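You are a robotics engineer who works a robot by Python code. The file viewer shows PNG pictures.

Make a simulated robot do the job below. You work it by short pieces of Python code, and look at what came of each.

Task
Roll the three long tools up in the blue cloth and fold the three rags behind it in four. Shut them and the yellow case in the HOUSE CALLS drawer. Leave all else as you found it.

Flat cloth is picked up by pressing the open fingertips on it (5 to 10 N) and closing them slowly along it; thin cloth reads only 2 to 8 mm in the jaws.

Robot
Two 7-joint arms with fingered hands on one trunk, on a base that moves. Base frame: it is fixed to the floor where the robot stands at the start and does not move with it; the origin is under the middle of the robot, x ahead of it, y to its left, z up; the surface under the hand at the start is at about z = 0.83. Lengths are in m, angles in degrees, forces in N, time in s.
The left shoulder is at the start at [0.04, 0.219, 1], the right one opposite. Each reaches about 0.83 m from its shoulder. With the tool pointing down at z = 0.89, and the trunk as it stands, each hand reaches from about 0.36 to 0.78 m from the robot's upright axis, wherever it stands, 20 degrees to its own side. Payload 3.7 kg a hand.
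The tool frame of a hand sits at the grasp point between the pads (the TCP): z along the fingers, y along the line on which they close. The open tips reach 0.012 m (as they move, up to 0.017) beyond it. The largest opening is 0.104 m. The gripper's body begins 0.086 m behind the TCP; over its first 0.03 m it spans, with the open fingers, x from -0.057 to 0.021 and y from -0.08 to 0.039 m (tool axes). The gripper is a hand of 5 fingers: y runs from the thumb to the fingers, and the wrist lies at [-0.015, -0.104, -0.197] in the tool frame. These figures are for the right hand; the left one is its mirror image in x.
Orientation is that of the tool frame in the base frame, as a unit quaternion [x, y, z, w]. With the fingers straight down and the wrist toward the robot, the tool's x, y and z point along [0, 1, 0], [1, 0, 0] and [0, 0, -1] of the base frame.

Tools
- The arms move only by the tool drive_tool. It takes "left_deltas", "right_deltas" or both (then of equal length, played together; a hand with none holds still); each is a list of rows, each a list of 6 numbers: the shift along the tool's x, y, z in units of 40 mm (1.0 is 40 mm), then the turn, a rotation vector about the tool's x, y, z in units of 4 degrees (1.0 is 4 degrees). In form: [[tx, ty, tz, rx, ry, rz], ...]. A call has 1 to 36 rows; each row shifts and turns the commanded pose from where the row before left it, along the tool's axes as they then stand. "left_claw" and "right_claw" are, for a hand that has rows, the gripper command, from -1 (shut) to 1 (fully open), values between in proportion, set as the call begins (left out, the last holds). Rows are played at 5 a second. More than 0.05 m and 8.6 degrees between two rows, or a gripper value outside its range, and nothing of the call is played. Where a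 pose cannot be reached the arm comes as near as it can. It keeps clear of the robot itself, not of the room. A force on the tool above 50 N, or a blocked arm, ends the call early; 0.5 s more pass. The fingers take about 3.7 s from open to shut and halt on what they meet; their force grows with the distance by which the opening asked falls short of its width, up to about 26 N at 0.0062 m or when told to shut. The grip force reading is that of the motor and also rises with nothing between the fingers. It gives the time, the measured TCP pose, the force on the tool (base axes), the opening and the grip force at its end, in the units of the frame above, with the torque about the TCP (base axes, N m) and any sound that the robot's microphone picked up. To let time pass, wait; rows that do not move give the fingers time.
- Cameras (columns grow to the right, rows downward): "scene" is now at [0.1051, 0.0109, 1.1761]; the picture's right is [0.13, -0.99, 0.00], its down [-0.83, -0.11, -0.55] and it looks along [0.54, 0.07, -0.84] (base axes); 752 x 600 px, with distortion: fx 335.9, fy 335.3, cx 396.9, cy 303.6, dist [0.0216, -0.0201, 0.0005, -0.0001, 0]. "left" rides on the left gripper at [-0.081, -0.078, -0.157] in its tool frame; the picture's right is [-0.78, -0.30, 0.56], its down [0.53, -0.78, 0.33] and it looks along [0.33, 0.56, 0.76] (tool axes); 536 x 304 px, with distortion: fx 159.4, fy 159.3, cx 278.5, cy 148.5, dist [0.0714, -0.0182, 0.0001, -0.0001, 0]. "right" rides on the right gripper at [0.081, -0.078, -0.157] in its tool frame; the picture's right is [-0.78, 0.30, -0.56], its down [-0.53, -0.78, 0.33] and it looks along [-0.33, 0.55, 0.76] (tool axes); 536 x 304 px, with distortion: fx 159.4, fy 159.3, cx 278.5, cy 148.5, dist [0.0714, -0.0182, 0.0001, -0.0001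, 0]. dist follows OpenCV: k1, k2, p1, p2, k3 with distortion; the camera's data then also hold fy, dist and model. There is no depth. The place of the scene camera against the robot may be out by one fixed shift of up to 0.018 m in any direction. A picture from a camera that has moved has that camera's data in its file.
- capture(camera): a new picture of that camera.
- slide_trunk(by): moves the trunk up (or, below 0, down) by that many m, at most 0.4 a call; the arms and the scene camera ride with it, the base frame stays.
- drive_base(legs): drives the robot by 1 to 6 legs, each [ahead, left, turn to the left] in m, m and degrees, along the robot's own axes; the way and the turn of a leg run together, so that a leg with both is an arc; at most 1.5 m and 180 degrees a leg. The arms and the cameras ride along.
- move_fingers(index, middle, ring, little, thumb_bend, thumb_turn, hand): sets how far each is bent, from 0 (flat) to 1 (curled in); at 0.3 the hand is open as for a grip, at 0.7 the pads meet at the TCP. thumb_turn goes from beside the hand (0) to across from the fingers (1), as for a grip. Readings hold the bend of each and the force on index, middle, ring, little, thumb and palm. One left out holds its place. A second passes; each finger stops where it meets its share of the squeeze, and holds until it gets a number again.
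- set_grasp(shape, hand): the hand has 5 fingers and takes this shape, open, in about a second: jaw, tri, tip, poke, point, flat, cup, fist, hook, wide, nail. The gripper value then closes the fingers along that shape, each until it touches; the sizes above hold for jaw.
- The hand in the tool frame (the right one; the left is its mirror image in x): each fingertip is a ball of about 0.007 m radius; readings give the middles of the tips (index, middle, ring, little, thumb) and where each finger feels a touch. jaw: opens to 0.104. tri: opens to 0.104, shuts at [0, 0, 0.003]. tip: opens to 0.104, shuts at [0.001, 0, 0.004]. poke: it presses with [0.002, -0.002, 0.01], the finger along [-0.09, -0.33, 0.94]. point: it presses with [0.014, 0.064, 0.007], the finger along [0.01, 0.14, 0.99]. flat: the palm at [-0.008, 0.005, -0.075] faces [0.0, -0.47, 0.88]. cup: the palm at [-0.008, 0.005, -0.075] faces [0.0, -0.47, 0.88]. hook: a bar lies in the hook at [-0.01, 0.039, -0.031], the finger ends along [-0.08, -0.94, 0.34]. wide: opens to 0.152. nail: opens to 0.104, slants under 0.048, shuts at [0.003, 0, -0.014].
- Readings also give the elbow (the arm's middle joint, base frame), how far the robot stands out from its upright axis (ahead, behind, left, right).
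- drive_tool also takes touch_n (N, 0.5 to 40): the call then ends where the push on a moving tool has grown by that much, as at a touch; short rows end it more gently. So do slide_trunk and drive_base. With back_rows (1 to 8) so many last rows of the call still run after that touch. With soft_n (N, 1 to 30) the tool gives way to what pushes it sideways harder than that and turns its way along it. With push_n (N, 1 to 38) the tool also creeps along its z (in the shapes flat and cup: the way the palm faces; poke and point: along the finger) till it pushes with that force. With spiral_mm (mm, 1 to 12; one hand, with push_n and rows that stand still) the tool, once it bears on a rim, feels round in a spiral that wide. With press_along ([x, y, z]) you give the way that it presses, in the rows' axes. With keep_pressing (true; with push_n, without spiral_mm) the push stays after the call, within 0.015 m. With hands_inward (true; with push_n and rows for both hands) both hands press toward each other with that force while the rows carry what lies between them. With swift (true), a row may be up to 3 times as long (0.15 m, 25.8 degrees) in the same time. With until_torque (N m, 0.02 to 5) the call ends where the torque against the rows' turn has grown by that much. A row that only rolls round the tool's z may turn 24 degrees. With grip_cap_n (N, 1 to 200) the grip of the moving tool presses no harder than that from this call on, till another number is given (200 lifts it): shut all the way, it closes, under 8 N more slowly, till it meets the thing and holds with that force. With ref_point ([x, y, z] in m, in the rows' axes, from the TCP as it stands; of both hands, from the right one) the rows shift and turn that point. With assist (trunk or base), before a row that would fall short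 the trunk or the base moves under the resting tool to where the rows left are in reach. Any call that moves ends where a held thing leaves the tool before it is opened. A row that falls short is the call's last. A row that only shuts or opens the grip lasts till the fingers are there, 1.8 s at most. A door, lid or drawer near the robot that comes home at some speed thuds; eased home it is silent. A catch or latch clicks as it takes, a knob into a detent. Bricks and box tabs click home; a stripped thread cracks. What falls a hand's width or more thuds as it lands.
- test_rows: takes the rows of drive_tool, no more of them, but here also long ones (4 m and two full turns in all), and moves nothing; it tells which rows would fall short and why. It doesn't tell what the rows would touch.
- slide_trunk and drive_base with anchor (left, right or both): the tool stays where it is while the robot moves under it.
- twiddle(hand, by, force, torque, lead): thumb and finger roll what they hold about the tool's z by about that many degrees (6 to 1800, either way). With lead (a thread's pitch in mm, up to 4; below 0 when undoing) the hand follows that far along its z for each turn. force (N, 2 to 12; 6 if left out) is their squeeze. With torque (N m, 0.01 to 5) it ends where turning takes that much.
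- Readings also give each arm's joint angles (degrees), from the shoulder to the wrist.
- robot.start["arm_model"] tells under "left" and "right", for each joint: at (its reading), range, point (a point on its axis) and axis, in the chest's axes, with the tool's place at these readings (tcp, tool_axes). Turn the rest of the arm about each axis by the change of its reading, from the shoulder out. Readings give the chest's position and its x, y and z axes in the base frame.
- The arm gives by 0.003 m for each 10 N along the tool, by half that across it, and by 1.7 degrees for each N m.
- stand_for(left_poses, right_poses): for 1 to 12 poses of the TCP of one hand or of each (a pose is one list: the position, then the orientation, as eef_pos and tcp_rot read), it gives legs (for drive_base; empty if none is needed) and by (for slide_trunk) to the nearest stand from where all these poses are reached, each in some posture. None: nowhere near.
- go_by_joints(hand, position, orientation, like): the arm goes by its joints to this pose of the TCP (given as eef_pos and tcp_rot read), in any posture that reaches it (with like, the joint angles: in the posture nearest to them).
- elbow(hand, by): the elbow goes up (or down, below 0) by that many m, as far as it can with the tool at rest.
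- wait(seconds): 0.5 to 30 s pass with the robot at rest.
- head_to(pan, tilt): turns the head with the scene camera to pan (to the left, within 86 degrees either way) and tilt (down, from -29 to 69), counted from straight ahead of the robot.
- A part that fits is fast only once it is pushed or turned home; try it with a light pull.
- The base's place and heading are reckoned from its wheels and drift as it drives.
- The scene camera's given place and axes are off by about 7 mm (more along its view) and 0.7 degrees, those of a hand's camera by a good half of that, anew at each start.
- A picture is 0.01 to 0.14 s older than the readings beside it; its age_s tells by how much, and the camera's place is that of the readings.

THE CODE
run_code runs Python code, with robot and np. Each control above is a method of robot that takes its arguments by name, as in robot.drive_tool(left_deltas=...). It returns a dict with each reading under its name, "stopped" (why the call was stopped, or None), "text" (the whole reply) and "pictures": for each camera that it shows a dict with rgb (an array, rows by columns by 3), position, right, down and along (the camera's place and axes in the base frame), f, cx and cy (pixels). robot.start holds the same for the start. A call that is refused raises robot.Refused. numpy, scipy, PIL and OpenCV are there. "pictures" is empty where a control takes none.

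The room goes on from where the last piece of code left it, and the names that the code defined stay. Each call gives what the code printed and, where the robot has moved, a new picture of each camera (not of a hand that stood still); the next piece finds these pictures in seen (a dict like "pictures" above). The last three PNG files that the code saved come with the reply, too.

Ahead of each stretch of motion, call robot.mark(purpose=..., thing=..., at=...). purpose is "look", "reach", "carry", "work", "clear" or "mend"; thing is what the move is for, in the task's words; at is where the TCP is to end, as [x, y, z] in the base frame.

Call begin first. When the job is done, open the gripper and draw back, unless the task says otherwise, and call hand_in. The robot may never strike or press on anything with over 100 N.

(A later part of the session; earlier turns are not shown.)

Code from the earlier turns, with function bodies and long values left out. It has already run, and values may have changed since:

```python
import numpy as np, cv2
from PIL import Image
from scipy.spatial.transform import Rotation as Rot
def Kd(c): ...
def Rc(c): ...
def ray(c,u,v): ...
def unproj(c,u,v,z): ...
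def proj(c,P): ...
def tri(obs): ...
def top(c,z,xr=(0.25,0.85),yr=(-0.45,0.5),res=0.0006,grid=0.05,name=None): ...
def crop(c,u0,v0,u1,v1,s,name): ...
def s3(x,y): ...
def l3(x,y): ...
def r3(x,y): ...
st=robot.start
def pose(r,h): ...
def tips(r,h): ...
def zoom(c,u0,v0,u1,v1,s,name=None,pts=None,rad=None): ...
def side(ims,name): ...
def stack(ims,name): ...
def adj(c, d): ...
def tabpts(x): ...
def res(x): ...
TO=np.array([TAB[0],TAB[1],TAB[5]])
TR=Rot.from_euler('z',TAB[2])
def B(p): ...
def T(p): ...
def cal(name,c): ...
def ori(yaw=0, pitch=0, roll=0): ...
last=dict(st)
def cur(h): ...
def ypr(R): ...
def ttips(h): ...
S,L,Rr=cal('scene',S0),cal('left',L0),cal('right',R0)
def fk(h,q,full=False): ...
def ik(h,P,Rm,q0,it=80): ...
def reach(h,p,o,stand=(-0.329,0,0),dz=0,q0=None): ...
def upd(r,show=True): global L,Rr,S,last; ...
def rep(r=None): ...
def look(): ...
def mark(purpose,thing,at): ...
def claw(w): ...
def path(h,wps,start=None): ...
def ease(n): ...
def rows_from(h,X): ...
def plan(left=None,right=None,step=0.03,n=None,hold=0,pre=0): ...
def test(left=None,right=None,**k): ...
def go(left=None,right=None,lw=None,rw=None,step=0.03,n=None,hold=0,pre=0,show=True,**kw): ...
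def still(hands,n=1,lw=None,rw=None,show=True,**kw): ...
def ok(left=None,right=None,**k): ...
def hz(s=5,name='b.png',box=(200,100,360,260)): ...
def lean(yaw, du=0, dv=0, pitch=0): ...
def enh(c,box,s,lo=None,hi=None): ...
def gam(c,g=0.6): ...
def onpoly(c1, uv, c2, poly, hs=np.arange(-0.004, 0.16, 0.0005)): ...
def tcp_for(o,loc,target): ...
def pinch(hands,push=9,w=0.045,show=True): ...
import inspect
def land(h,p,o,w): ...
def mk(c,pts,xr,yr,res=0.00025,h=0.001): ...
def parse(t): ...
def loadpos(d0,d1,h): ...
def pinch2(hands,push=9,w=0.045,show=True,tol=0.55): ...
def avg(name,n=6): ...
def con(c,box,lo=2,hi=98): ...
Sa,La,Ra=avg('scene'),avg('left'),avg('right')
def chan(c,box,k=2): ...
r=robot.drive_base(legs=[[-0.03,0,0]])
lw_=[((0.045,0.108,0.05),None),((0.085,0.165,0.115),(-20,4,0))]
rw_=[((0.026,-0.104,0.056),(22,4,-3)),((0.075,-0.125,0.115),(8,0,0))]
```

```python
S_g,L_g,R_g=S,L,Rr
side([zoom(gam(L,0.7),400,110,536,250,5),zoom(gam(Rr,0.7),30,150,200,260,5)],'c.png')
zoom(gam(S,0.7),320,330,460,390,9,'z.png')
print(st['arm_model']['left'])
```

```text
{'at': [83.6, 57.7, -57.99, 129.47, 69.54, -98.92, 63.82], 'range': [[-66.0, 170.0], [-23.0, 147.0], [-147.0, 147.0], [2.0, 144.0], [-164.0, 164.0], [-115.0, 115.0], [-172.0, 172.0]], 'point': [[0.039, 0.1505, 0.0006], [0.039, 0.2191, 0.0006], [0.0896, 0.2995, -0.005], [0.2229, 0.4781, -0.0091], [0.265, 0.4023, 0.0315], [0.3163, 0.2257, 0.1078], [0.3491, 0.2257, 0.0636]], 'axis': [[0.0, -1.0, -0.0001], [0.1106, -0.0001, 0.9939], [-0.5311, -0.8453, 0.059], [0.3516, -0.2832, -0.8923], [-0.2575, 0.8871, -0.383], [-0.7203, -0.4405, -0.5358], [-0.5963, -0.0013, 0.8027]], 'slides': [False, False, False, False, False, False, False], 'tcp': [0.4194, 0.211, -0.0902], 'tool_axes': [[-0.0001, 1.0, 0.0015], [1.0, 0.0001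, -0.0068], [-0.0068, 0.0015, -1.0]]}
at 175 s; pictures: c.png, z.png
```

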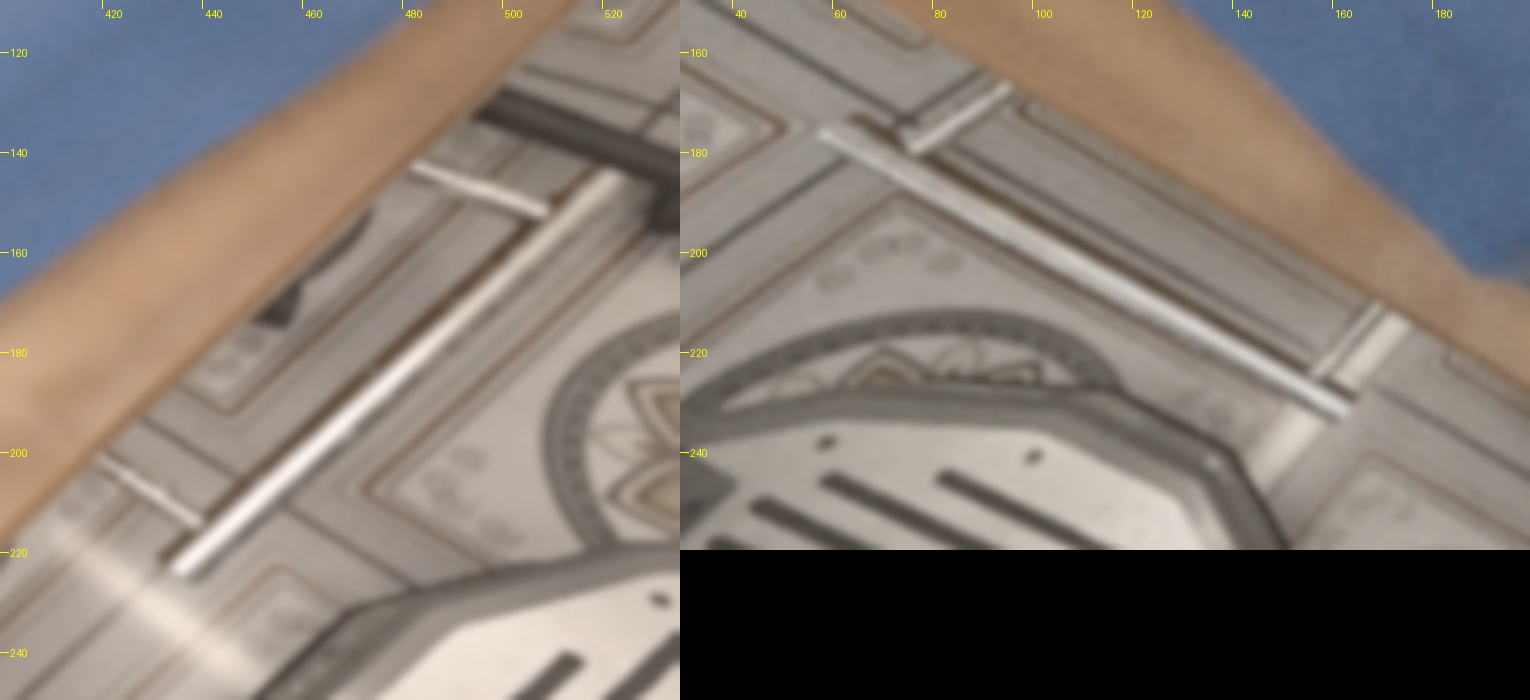

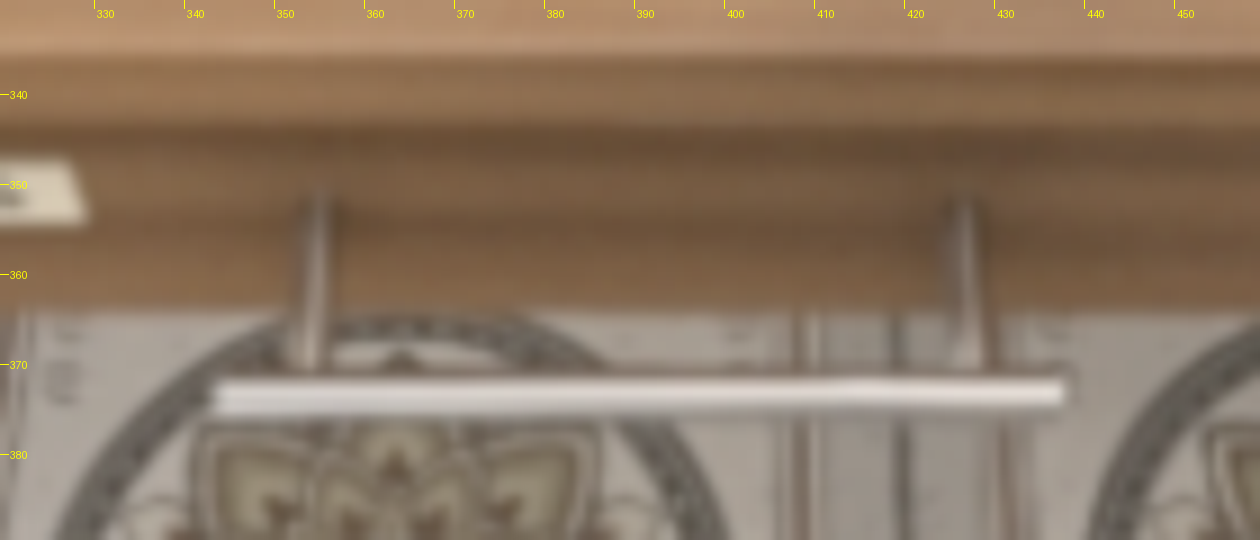

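```python
print(tri([(S,343,373),(L,434.5,223.5),(Rr,60,175)]),tri([(S,438,372.5),(L,522.5,143.5),(Rr,163.5,231)]))
print(tri([(S,320.5,258),(L,313,158.5)]),tri([(S,472.5,289),(Rr,245.5,190.5)]))
ql=last['left_joint angles'];qr=last['right_joint angles']
for su in (-0.62,-0.66,-0.70):
  for p in (35,50):
    for u in (-0.027,-0.2,-0.29):
        print('handle',su,p,u,reach('left',(u,0.0,-0.076),(0,p,0),(su,0,0),0.09,ql))
for su in (-0.56,-0.60,-0.64):
    print('roll',su,reach('right',(0.085,0,0.018),(-15,0,0),(su,0,0),0.09,qr),reach('right',(-0.2,-0.11,-0.09),(0,15,0),(su,0,0),0.09,qr))
    print('case',su,reach('left',(0.11,0.257,0.02),(-85,0,0),(su,0,0),0.09,ql),reach('left',(-0.19,0.15,-0.09),(-90,0,0),(su,0,0),0.09,ql),reach('left',(-0.19,0.15,-0.09),(0,0,0),(su,0,0),0.09,ql))
for su in (-0.33,-0.37,-0.41):
  for v in (-0.2,0,0.15):
    print('rag in',su,v,reach('right',(-0.09,v,-0.09),(90,0,0),(su,0,0),0.09,qr),reach('right',(-0.09,v,0.15),(90,0,0),(su,0,0),0.09,qr))
```

```text
(array([-0.0262,  0.0791, -0.0769]), [0.0004, 0.0027, 0.003]) (array([-0.0267, -0.0724, -0.0762]), [0.0015, 0.0032, 0.0036])
(array([0.1286, 0.1183, 0.0241]), [0.0021, 0.0021]) (array([ 0.0725, -0.1253,  0.0162]), [0.0005, 0.0005])
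handle -0.62 35 -0.027 (array([  65.,   15., -102.,   86.,  -10.,  -74.,  105.]), 0.0, 'elbow h 0.13')
handle -0.62 35 -0.2 (array([  61.,   15., -113.,  115.,  -17., -105.,  109.]), 0.0, 'elbow h 0.10')
handle -0.62 35 -0.29 (array([  33.,   18., -101.,  124.,  -44., -108.,   87.]), 0.0, 'elbow h 0.00')
handle -0.62 50 -0.027 (array([  58.,   13., -103.,   82.,  -31.,  -78.,  112.]), 0.0, 'elbow h 0.09')
handle -0.62 50 -0.2 (array([  53.,   14., -116.,  108.,  -38., -108.,  108.]), 0.0, 'elbow h 0.07')
handle -0.62 50 -0.29 (array([  35.,   16., -111.,  115.,  -59., -111.,   94.]), 0.0, 'elbow h 0.00')
handle -0.66 35 -0.027 (array([  66.,   12., -100.,   77.,   -9.,  -66.,  104.]), 0.0, 'elbow h 0.13')
handle -0.66 35 -0.2 (array([  62.,   17., -110.,  110.,  -15.,  -98.,  108.]), 0.0, 'elbow h 0.11')
handle -0.66 35 -0.29 (array([  53.,   15., -112.,  121.,  -25., -112.,  104.]), 0.0, 'elbow h 0.07')
handle -0.66 50 -0.027 (array([  59.,   11., -101.,   72.,  -31.,  -71.,  114.]), 0.0, 'elbow h 0.10')
handle -0.66 50 -0.2 (array([  55.,   15., -113.,  104.,  -36., -101.,  109.]), 0.0, 'elbow h 0.08')
handle -0.66 50 -0.29 (array([  44.,   15., -114.,  113.,  -48., -112.,  101.]), 0.0001, 'elbow h 0.03')
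handle -0.7 35 -0.027 (array([ 66.,   9., -98.,  65.,  -8., -58., 103.]), 0.0, 'elbow h 0.13')
handle -0.7 35 -0.2 (array([  63.,   17., -107.,  104.,  -13.,  -90.,  107.]), 0.0, 'elbow h 0.12')
handle -0.7 35 -0.29 (array([  60.,   15., -114.,  117.,  -18., -107.,  109.]), 0.0, 'elbow h 0.10')
handle -0.7 50 -0.027 (array([ 60.,   7., -99.,  61., -32., -63., 116.]), 0.0, 'elbow h 0.10')
handle -0.7 50 -0.2 (array([  56.,   16., -110.,   98.,  -34.,  -94.,  110.]), 0.0002, 'elbow h 0.08')
handle -0.7 50 -0.29 (array([  53.,   14., -117.,  109.,  -39., -110.,  108.]), 0.0, 'elbow h 0.06')
roll -0.56 (array([ 87.,   3., -94.,  58.,  53., -74.,  77.]), 0.0001, 'elbow h 0.24') (array([  65.,   39., -115.,  136.,   -2.,  -95.,  109.]), 0.0, 'elbow h 0.15')
case -0.56 (array([ 86.,  15., -85.,   6., 123., -85., -97.]), 0.0305, 'elbow h 0.24') (array([  79.,   57., -106.,  111.,  104.,  -40.,  -50.]), 0.0, 'elbow h 0.22') (array([  72.,   49., -108.,  133.,   21.,  -79.,   98.]), 0.0, 'elbow h 0.19')
roll -0.6 (array([ 86.,  -5., -93.,  38.,  56., -68.,  66.]), 0.0001, 'elbow h 0.24') (array([  67.,   39., -111.,  130.,    2.,  -88.,  106.]), 0.0, 'elbow h 0.15')
case -0.6 (array([ 86.,  18., -84.,  12., 121., -76., -94.]), 0.055, 'elbow h 0.24') (array([  77.,   53., -102.,  102.,  109.,  -44.,  -56.]), 0.0, 'elbow h 0.21') (array([  74.,   48., -106.,  126.,   26.,  -74.,   94.]), 0.0001, 'elbow h 0.19')
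roll -0.64 (array([ 85., -17., -90.,  10.,  59., -57.,  51.]), 0.0117, 'elbow h 0.24') (array([  69.,   39., -108.,  123.,    5.,  -82.,  103.]), 0.0001, 'elbow h 0.16')
case -0.64 (array([ 85.,  17., -83.,  12., 120., -71., -95.]), 0.0812, 'elbow h 0.24') (array([ 76.,  48., -98.,  92., 113., -48., -61.]), 0.0, 'elbow h 0.20') (array([  76.,   46., -105.,  119.,   30.,  -69.,   90.]), 0.0, 'elbow h 0.20')
rag in -0.33 -0.2 (array([  74.,   79., -111.,  134.,   90.,  -37.,  -48.]), 0.0001, 'elbow h 0.23') (array([ 99.,  85., -77., 140., 128., -72., -33.]), 0.0001, 'elbow h 0.27')
rag in -0.33 0 (array([  75.,   35., -111.,  131.,   49.,  -41.,   18.]), 0.0001, 'elbow h 0.18') (array([100.,  36., -78., 137., 100., -60.,  15.]), 0.0, 'elbow h 0.31')
rag in -0.33 0.15 (array([  78.,    4., -110.,  112.,   50.,  -43.,   34.]), 0.0001, 'elbow h 0.19') (array([ 99.,   5., -80., 117.,  88., -61.,  27.]), 0.0, 'elbow h 0.32')
rag in -0.37 -0.2 (array([  76.,   75., -108.,  127.,   97.,  -39.,  -52.]), 0.0, 'elbow h 0.23') (array([ 97.,  79., -77., 132., 126., -73., -35.]), 0.0001, 'elbow h 0.27')
rag in -0.37 0 (array([  79.,   34., -112.,  125.,   60.,  -37.,    9.]), 0.0001, 'elbow h 0.20') (array([ 98.,  37., -78., 130., 102., -61.,   6.]), 0.0, 'elbow h 0.30')
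rag in -0.37 0.15 (array([  80.,    5., -110.,  106.,   59.,  -38.,   24.]), 0.0001, 'elbow h 0.20') (array([ 98.,   7., -80., 111.,  91., -61.,  17.]), 0.0, 'elbow h 0.31')
rag in -0.41 -0.2 (array([  76.,   70., -105.,  119.,  103.,  -41.,  -56.]), 0.0, 'elbow h 0.22') (array([ 96.,  74., -78., 125., 124., -74., -38.]), 0.0, 'elbow h 0.28')
rag in -0.41 0 (array([  81.,   33., -111.,  117.,   72.,  -34.,   -2.]), 0.0, 'elbow h 0.21') (array([ 96.,  36., -79., 122., 104., -63.,  -3.]), 0.0, 'elbow h 0.29')
rag in -0.41 0.15 (array([  81.,    6., -110.,   99.,   69.,  -35.,   12.]), 0.0001, 'elbow h 0.20') (array([ 97.,   8., -81., 104.,  94., -62.,   8.]), 0.0, 'elbow h 0.30')
at 175 s; pictures: none, as the robot has not moved
```

```python
mark('reach','handle of the HOUSE CALLS drawer',(-0.027,-0.01,-0.077))
r=robot.drive_base(legs=[[-0.25,0,0]]); upd(r); print(last['robot x, y, heading'], T(np.r_[last['robot x, y, heading'][:2],0]))
look()
top(S,0,(-0.1,0.55),(-0.42,0.42),0.0006,0.05,'t.png')
H=np.array([[-0.0265,0.079,-0.0765],[-0.0265,-0.073,-0.0765],[0,0.347,0],[0,-0.347,0],[0.5,0.347,0],[0.5,-0.347,0]])
side([zoom(L,200,0,536,304,2,pts=H),zoom(Rr,0,0,336,304,2,pts=H)],'c.png')
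```

```text
t176.7 L [-0.1633  0.1668  0.1139] [-20.3   4.   -0.1] F [ 0.6 -0.   0. ] w 0.0162 g 0.2 ff [0.1, 0.0, 0.0, 0.0, 0.0, 0.1] q [101  60 -92 129  66 -66  55]
 t176.7 R [-0.1739 -0.124   0.114 ] [ 7.8 -0.   0.2] F [ 0.3  0.  -0.2] w 0.0167 g 0.1 ff [0.1, 0.0, 0.0, 0.0, 0.1, 0.0] q [ 99  48 -87 128  65 -82  74]
[-0.2603, 0.1488, -10.0] [-0.6097  0.0019 -0.83  ]
at 177 s; pictures: scene, right, left, t.png, c.png
```

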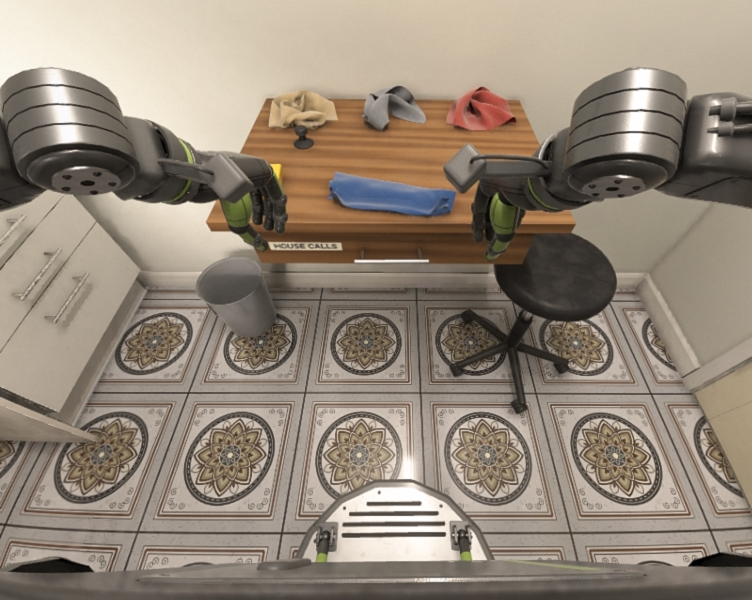

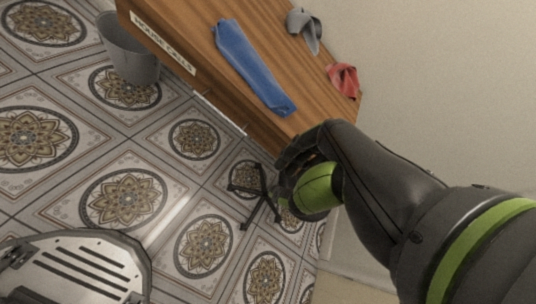

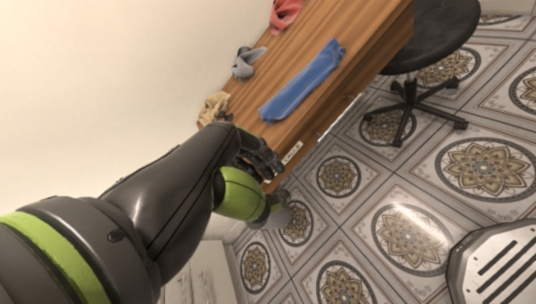

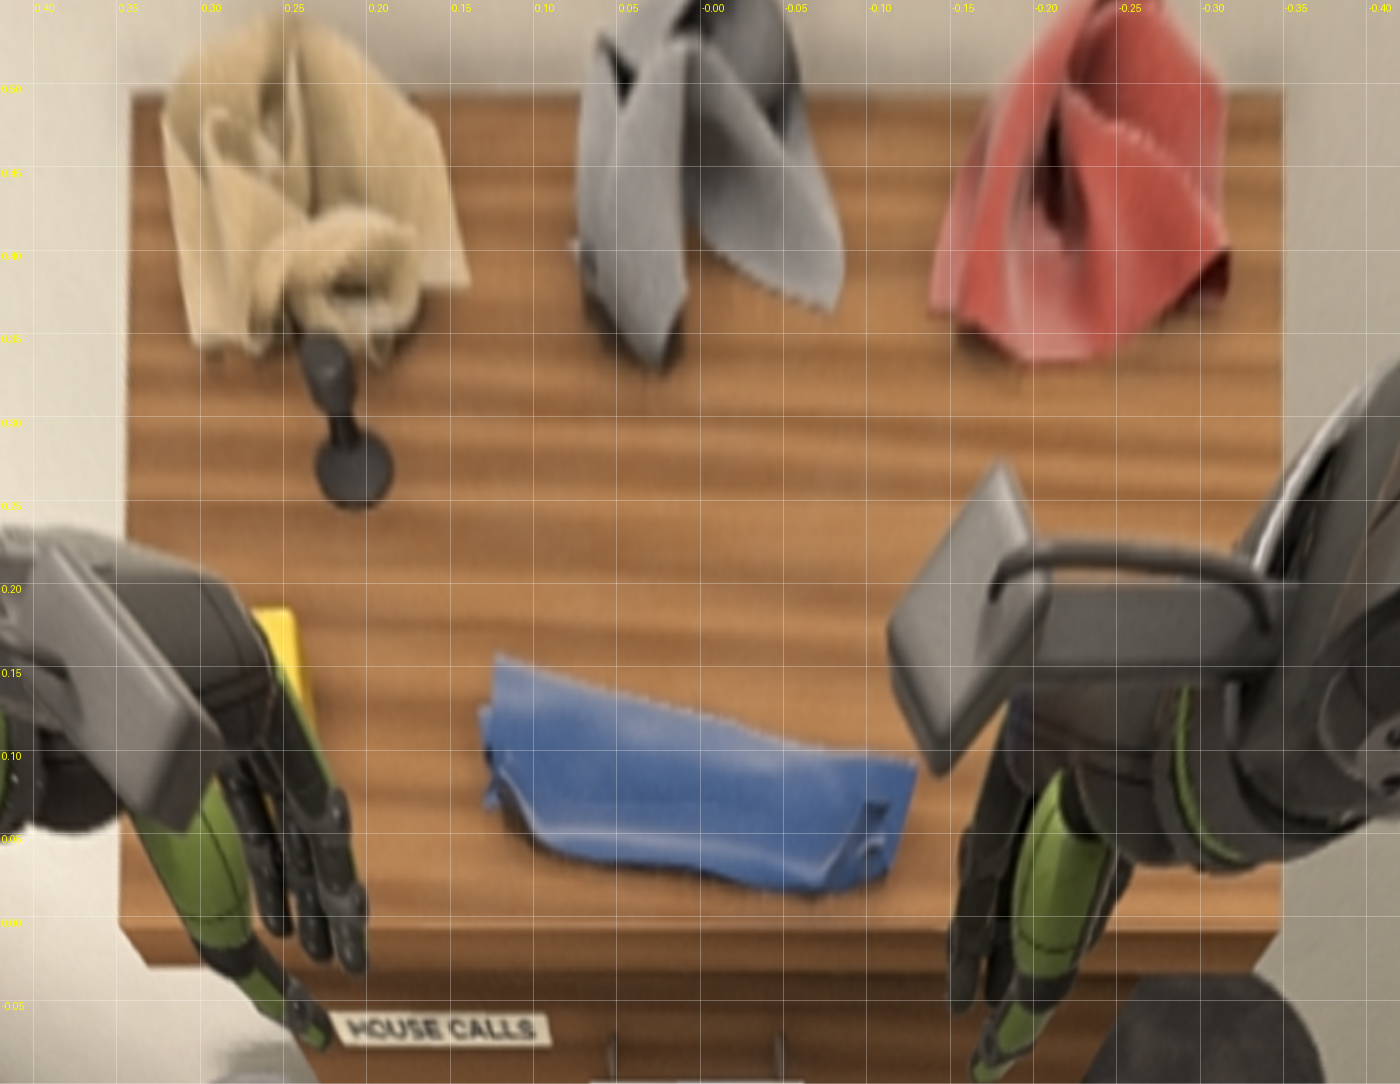

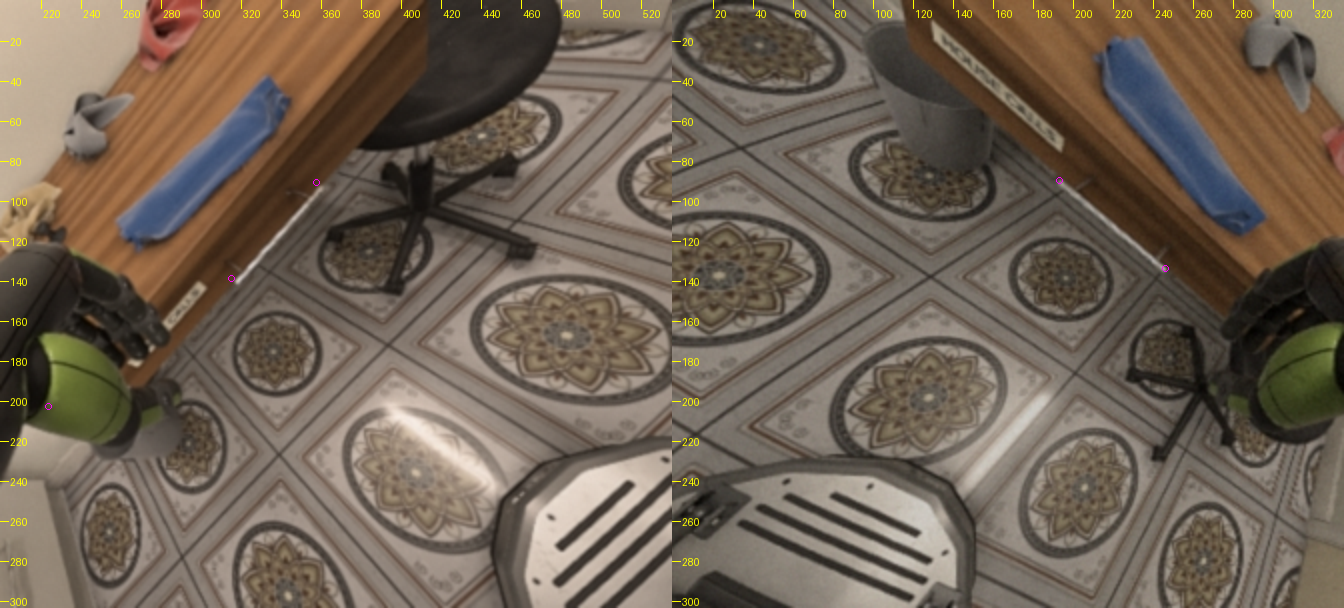

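```python
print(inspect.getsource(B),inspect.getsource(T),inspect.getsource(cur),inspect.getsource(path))
def rereg(du,dv,dyaw):
    global TO,TR
    TO=B((du,dv,0)); TR=TR*Rot.from_euler('z',dyaw,degrees=True); look()
rereg(-0.0065,0,-0.33)
oh=(-8,38,0); Rh=ori(*oh)
ph=np.array([-0.0265,-0.010,-0.079])
pre=ph+Rh.apply([0,0,-0.045])
lw_=[((-0.13,0.07,0.02),(-14,24,0)),(pre,oh)]
rw_=[((-0.05,-0.10,0.115),(-4,4,0)),((0.055,-0.055,0.10),(-15,6,0))]
mark('reach','handle of the HOUSE CALLS drawer',ph)
if ok(lw_,rw_,step=0.04): go(lw_,rw_,lw=0.04,rw=0.065,step=0.04)
look()
H=np.array([[-0.0265,0.079,-0.0765],[-0.0265,-0.073,-0.0765]])
side([zoom(L,200,40,480,304,3,pts=H),zoom(Rr,60,40,340,304,3,pts=H)],'c.png')
```

```text
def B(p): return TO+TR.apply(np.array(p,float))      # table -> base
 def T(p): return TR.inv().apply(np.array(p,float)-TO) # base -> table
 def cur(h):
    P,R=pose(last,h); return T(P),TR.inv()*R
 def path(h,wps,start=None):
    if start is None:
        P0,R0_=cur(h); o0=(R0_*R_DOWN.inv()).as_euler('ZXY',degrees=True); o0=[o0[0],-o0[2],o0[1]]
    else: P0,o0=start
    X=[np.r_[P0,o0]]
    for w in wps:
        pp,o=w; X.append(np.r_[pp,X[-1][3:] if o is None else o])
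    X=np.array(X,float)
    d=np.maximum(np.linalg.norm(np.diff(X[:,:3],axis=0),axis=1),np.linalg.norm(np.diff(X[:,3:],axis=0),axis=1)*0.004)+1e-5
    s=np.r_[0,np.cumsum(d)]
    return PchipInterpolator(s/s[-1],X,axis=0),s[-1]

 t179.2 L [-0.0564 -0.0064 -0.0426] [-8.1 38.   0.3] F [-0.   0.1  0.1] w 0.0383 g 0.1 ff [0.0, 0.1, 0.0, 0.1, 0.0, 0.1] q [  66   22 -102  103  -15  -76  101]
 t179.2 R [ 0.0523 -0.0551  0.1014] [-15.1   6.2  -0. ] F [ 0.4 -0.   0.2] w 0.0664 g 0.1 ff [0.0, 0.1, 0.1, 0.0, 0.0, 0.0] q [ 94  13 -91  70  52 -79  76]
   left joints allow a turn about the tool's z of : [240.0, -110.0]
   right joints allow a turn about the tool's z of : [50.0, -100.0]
at 179 s; pictures: scene, right, left, c.png
```

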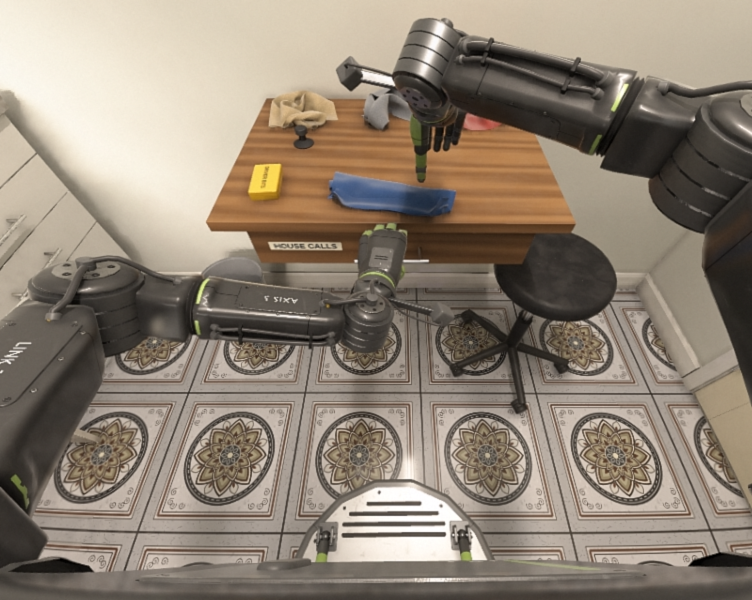

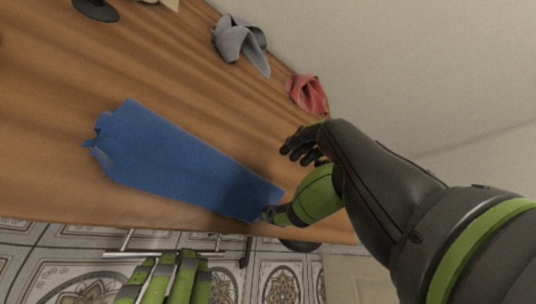

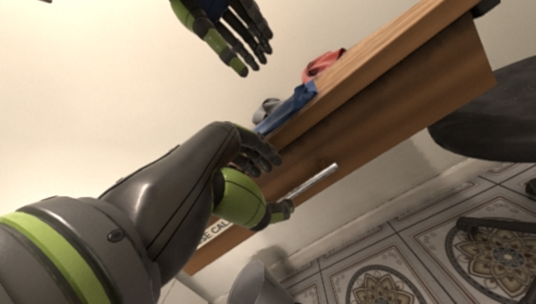

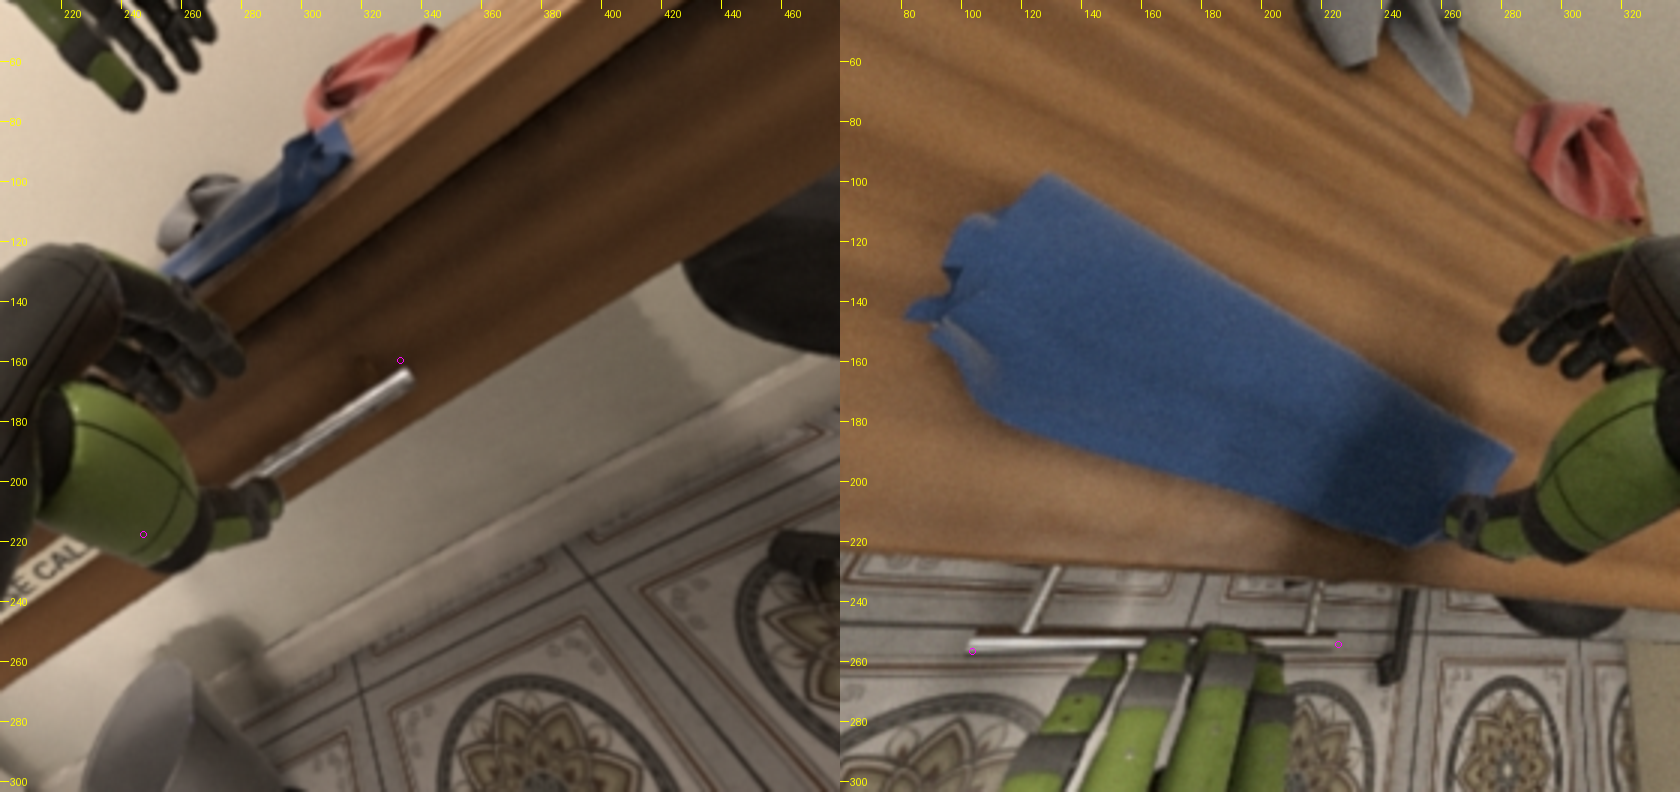

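```python
for px in ((335,165),(288,195.5)):
    o,r=ray(L,*px); s=(-0.0255-o[0])/r[0]; print(o+s*r)
ph=np.array([-0.0255,-0.010,-0.0825])+Rh.apply([0,0,0.004])
go([(ph,oh)],None,step=0.018)
still(('left',),n=1,lw=0)
print(last['left_fingertips'],last.get('left_touch'))
P0=cur('left')[0]
mark('work','HOUSE CALLS drawer',P0+[-0.22,0,0])
go([(P0+[-0.02,0,0],None)],None,n=4,touch_n=25)
```

```text
[-0.0255 -0.0709 -0.085 ]
[-0.0255  0.0078 -0.0844]
 t180.8 L [-0.0292 -0.0121 -0.0851] [-7.9 39.4 -0.3] F [-16.5   2.2   0.8] w 0.0378 g 0.0 ff [0.0, 16.2, 0.0, 0.0, 0.0, 0.1] q [  63   18 -104   90  -20  -69  107]
 t180.8 R [ 0.0506 -0.055   0.102 ] [-15.    6.3   0. ] F [0.3 0.1 0. ] w 0.0664 g 0.1 ff [0.0, 0.1, 0.1, 0.0, 0.0, 0.0] q [ 94  13 -91  70  52 -79  76]
   left_touch : [None, [0.012, 0.0555, -0.0275], None, None, None]
   left joints allow a turn about the tool's z of : [340.0, -130.0]
 t182.5 L [-0.0229 -0.0103 -0.0893] [-7.9 37.8 -0.1] F [ 0.1 -0.4 -1.8] w 0.0003 g 25.9 ff [9.9, 3.3, 1.2, 2.8, 20.3, 0.0] q [  63   18 -103   90  -18  -68  106]
 t182.5 R [ 0.0528 -0.0555  0.1011] [-15.    6.3   0. ] F [0.2 0.1 0. ] w 0.0664 g 0.0 ff [0.0, 0.0, 0.1, 0.0, 0.1, 0.0] q [ 94  13 -91  70  52 -79  76]
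   left_mean force : [-4.52, 1.46, 0.31]
   left_touch : [[-0.0048, 0.0038, -0.0037], [0.0104, 0.0011, -0.0027], [0.0282, -0.0003, -0.0046], [0.0421, 0.0006, -0.0111], [-0.0003, -0.0047, -0.0043]]
   right_mean force : [0.26, 0.09, 0.06]
   left joints allow a turn about the tool's z of : [340.0, -130.0]
[[-0.0039, 0.0047, 0.0033], [0.0107, 0.0018, 0.0035], [0.0282, 0.0023, 0.0005], [0.0432, 0.0043, -0.0107], [0.0, -0.0076, 0.0018]] [[-0.0048, 0.0038, -0.0037], [0.0104, 0.0011, -0.0027], [0.0282, -0.0003, -0.0046], [0.0421, 0.0006, -0.0111], [-0.0003, -0.0047, -0.0043]]
 t183.9 L [-0.041  -0.0092 -0.0904] [-8.1 37.9  0.1] F [ 2.1  0.9 -7. ] w 0.0 g 26.3 ff [11.1, 3.2, 2.7, 4.6, 25.3, 0.0] q [  63   19 -104   93  -19  -71  106]
 t183.9 R [ 0.053  -0.0554  0.1011] [-15.    6.3   0. ] F [ 0.2 -0.1  0.1] w 0.0664 g 0.1 ff [0.1, 0.0, 0.1, 0.0, 0.0, 0.1] q [ 94  13 -91  71  52 -79  76]
   left_touch : [[-0.0057, 0.0026, -0.003], [0.0109, 0.0, -0.0042], [0.0272, -0.0003, -0.0064], [0.0422, 0.0, -0.0124], [-0.0012, -0.0048, -0.0058]]
   left joints allow a turn about the tool's z of : [340.0, -130.0]
at 184 s; pictures: scene, left
```

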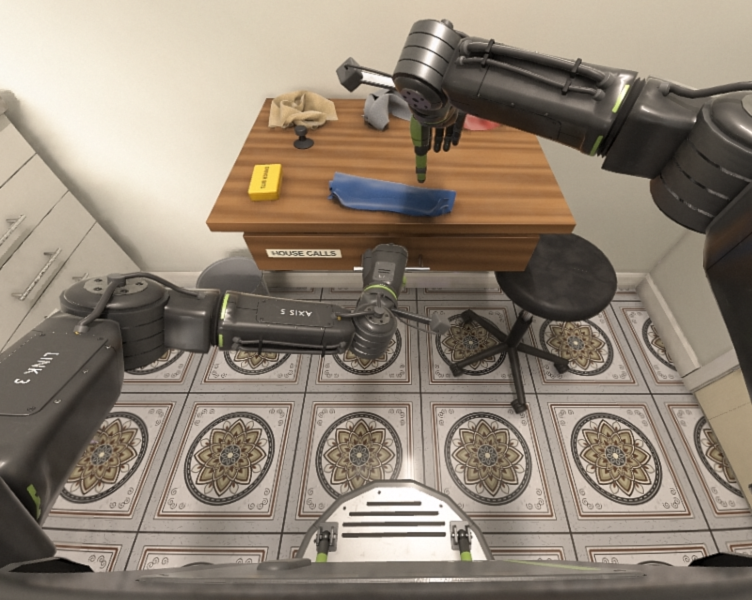

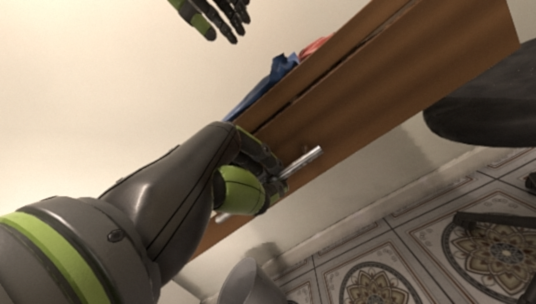

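```python
P0=cur('left')[0]
lw_=[(P0+[-0.185,0,-0.001],None)]
if ok(lw_,None,step=0.022): go(lw_,None,step=0.022,soft_n=4)
print(last.get('left_touch'))
look()
Image.fromarray(S['rgb']).crop((176,80,626,440)).resize((1350,1080),Image.BICUBIC).save('s.png')
```

```text
t186.8 L [-0.2259 -0.0102 -0.0957] [-8.7 40.5  0.5] F [2.8 0.8 0.6] w 0.0 g 26.0 ff [0.0, 0.0, 0.8, 2.7, 0.0, 0.1] q [  46   20 -111  117  -40  -98   99]
 t186.8 R [ 0.0523 -0.0556  0.1014] [-15.    6.3   0. ] F [0.1 0.  0.1] w 0.0664 g 0.1 ff [0.0, 0.0, 0.0, 0.1, 0.0, 0.0] q [ 94  13 -91  70  52 -79  76]
   left_touch : [None, None, [0.0283, 0.0032, -0.0128], [0.0426, 0.0028, -0.0148], None]
   left joints allow a turn about the tool's z of : [130.0, -80.0]
[None, None, [0.0283, 0.0032, -0.0128], [0.0426, 0.0028, -0.0148], None]
at 187 s; pictures: scene, left, s.png
```

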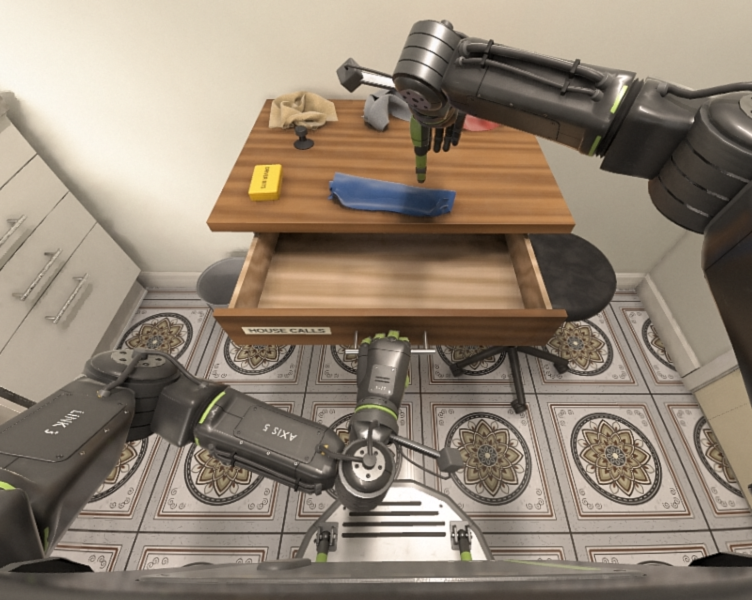

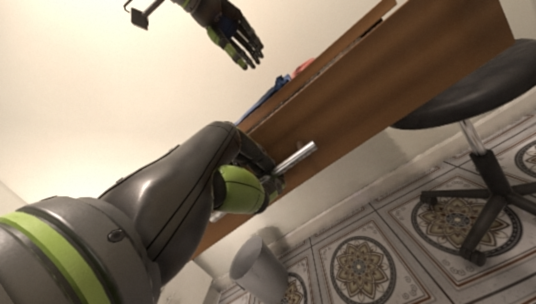

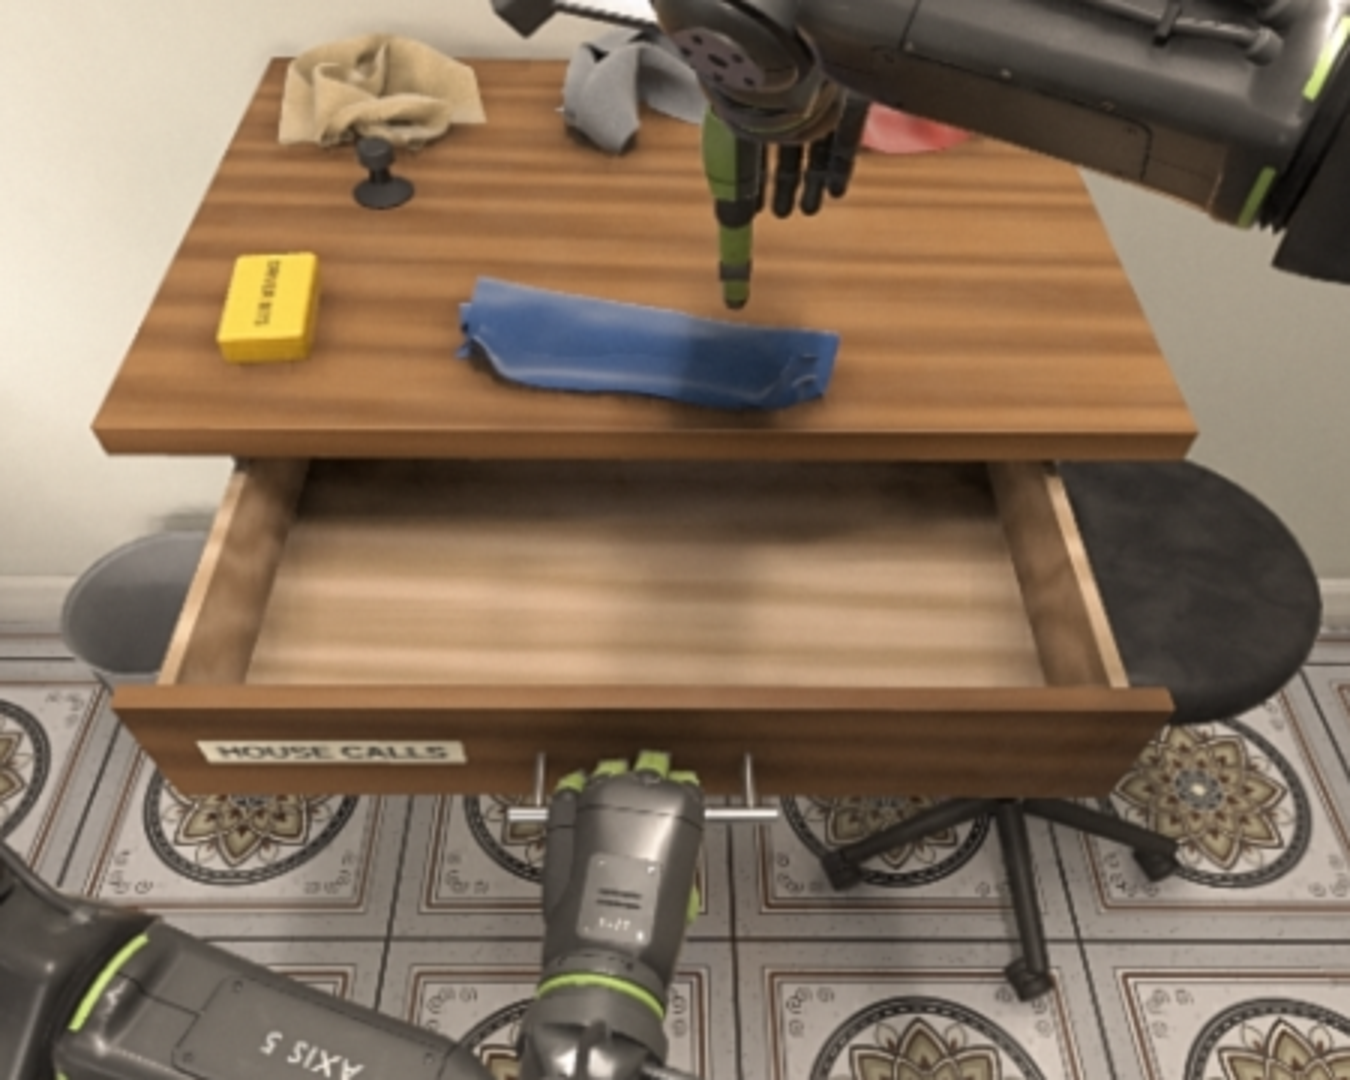

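```python
cp=lambda x,y:(176+x/3-0.33,80+y/3-0.33)
for h in (-0.027,-0.033,-0.04):
    print(h,'panel top',unproj(S,*cp(114,686),h),unproj(S,*cp(1167,688),h),unproj(S,*cp(112,707),h),'walls in',unproj(S,*cp(176,684),h),unproj(S,*cp(245,475),h),unproj(S,*cp(1113,686),h),unproj(S,*cp(1046,476),h))
for h in (-0.10,-0.11,-0.12,-0.13):
    print(h,'floor',unproj(S,*cp(247,684),h),unproj(S,*cp(292,520),h),unproj(S,*cp(1047,686),h),unproj(S,*cp(1004,520),h),'panel bottom',unproj(S,*cp(185,793),h),unproj(S,*cp(1109,796),h))
print('handle',unproj(S,*cp(510,815),-0.0765),unproj(S,*cp(777,814),-0.0765))
S_h,R_h=S,Rr
side([top(Rr,0.015,(-0.02,0.18),(-0.17,0.17),0.0004,0.02),top(S_g,0.015,(-0.02,0.18),(-0.17,0.17),0.0004,0.02)],'t.png')
```

```text
-0.027 panel top [-0.179   0.2916 -0.027 ] [-0.1787 -0.2867 -0.027 ] [-0.1927  0.2884 -0.027 ] walls in [-0.1776  0.2585 -0.027 ] [-0.0147  0.259  -0.027 ] [-0.1774 -0.2571 -0.027 ] [-0.0118 -0.2572 -0.027 ]
-0.033 panel top [-0.1748  0.2954 -0.033 ] [-0.1745 -0.2904 -0.033 ] [-0.1887  0.2922 -0.033 ] walls in [-0.1734  0.2619 -0.033 ] [-0.0084  0.2624 -0.033 ] [-0.1733 -0.2604 -0.033 ] [-0.0055 -0.2605 -0.033 ]
-0.04 panel top [-0.17    0.2999 -0.04  ] [-0.1697 -0.2948 -0.04  ] [-0.1841  0.2966 -0.04  ] walls in [-0.1686  0.2659 -0.04  ] [-0.0011  0.2664 -0.04  ] [-0.1685 -0.2644 -0.04  ] [ 0.0019 -0.2644 -0.04  ]
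-0.1 floor [-0.1272  0.2553 -0.1   ] [ 0.016   0.2565 -0.1   ] [-0.1273 -0.2554 -0.1   ] [ 0.0192 -0.2572 -0.1   ] panel bottom [-0.2054  0.2733 -0.1   ] [-0.2069 -0.2744 -0.1   ]
-0.11 floor [-0.1203  0.2602 -0.11  ] [ 0.0256  0.2614 -0.11  ] [-0.1204 -0.2602 -0.11  ] [ 0.0289 -0.262  -0.11  ] panel bottom [-0.2     0.2785 -0.11  ] [-0.2015 -0.2795 -0.11  ]
-0.12 floor [-0.1134  0.265  -0.12  ] [ 0.0352  0.2662 -0.12  ] [-0.1135 -0.265  -0.12  ] [ 0.0385 -0.2668 -0.12  ] panel bottom [-0.1946  0.2836 -0.12  ] [-0.1961 -0.2846 -0.12  ]
-0.13 floor [-0.1065  0.2698 -0.13  ] [ 0.0448  0.2711 -0.13  ] [-0.1066 -0.2698 -0.13  ] [ 0.0482 -0.2716 -0.13  ] panel bottom [-0.1892  0.2888 -0.13  ] [-0.1907 -0.2898 -0.13  ]
handle [-0.2322  0.0775 -0.0765] [-0.2315 -0.0722 -0.0765]
at 187 s; pictures: t.png
```

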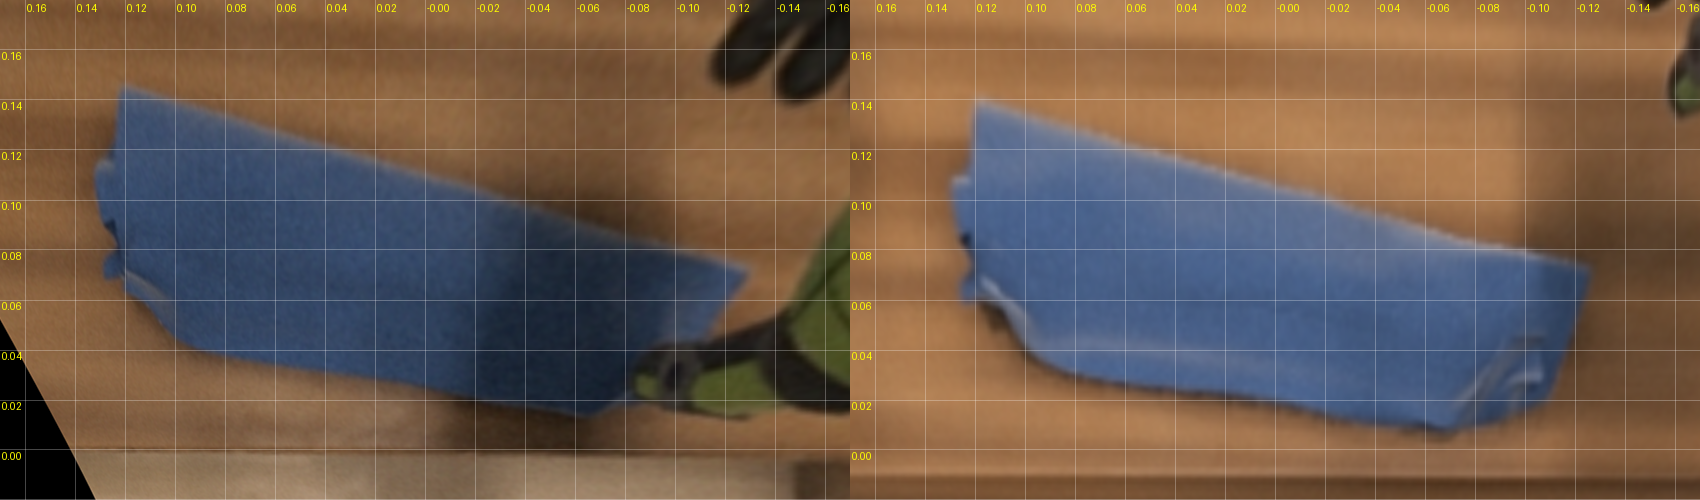

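```python
mark('clear','handle of the HOUSE CALLS drawer',(-0.2,0.2,0.12))
P0,R0=cur('left')
still(('left',),n=1,lw=0.034,show=False)
pg=np.array([0.079,0.004,0.027]); og=(-15,-1,0)
lw_=[(P0+R0.apply([0,0,-0.04]),None),((-0.24,0.08,0.03),(-20,28,0)),((-0.15,0.22,0.12),(-20,10,0))]
rw_=[((0.074,-0.008,0.07),(-15,1,0)),(pg,og)]
mark('reach','the rolled blue cloth',(0.079,0.004,0.018))
if ok(lw_,rw_,step=0.04):
    go(lw_,rw_,rw=0.068,step=0.04)
    go(None,[(pg+[0,0,-0.02],None)],n=6,touch_n=2.0)
print(last.get('right_touch'))
look()
side([zoom(gam(Rr,0.7),100,40,380,304,3),zoom(gam(L,0.7),230,0,430,200,4)],'c.png')
zoom(gam(S,0.7),320,140,470,235,9,'z.png')
```

```text
left hand would fall short: row 5, 6, 7, 8, 9, 10, 11, 12 (row 5: joint 4 at its end (1 is at the shoulder); short by 0.019 m and 3.0 degrees; another posture of the arm reaches the last pose; with assist the robot looks for a place from which the rows are in reach)
left fingertips at the last pose, as now bent (base frame): [[0.242, 0.275, 0.95], [0.249, 0.29, 0.95], [0.258, 0.304, 0.954], [0.266, 0.316, 0.966], [0.203, 0.304, 0.942]]
right fingertips at the last pose, as now bent (base frame): [[0.452, 0.03, 0.852], [0.446, 0.014, 0.852], [0.439, -0.002, 0.855], [0.434, -0.015, 0.868], [0.377, 0.057, 0.855]]
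[[0.008, 0.0143, 0.0114], None, None, None, None]
at 188 s; pictures: scene, left, c.png, z.png
```

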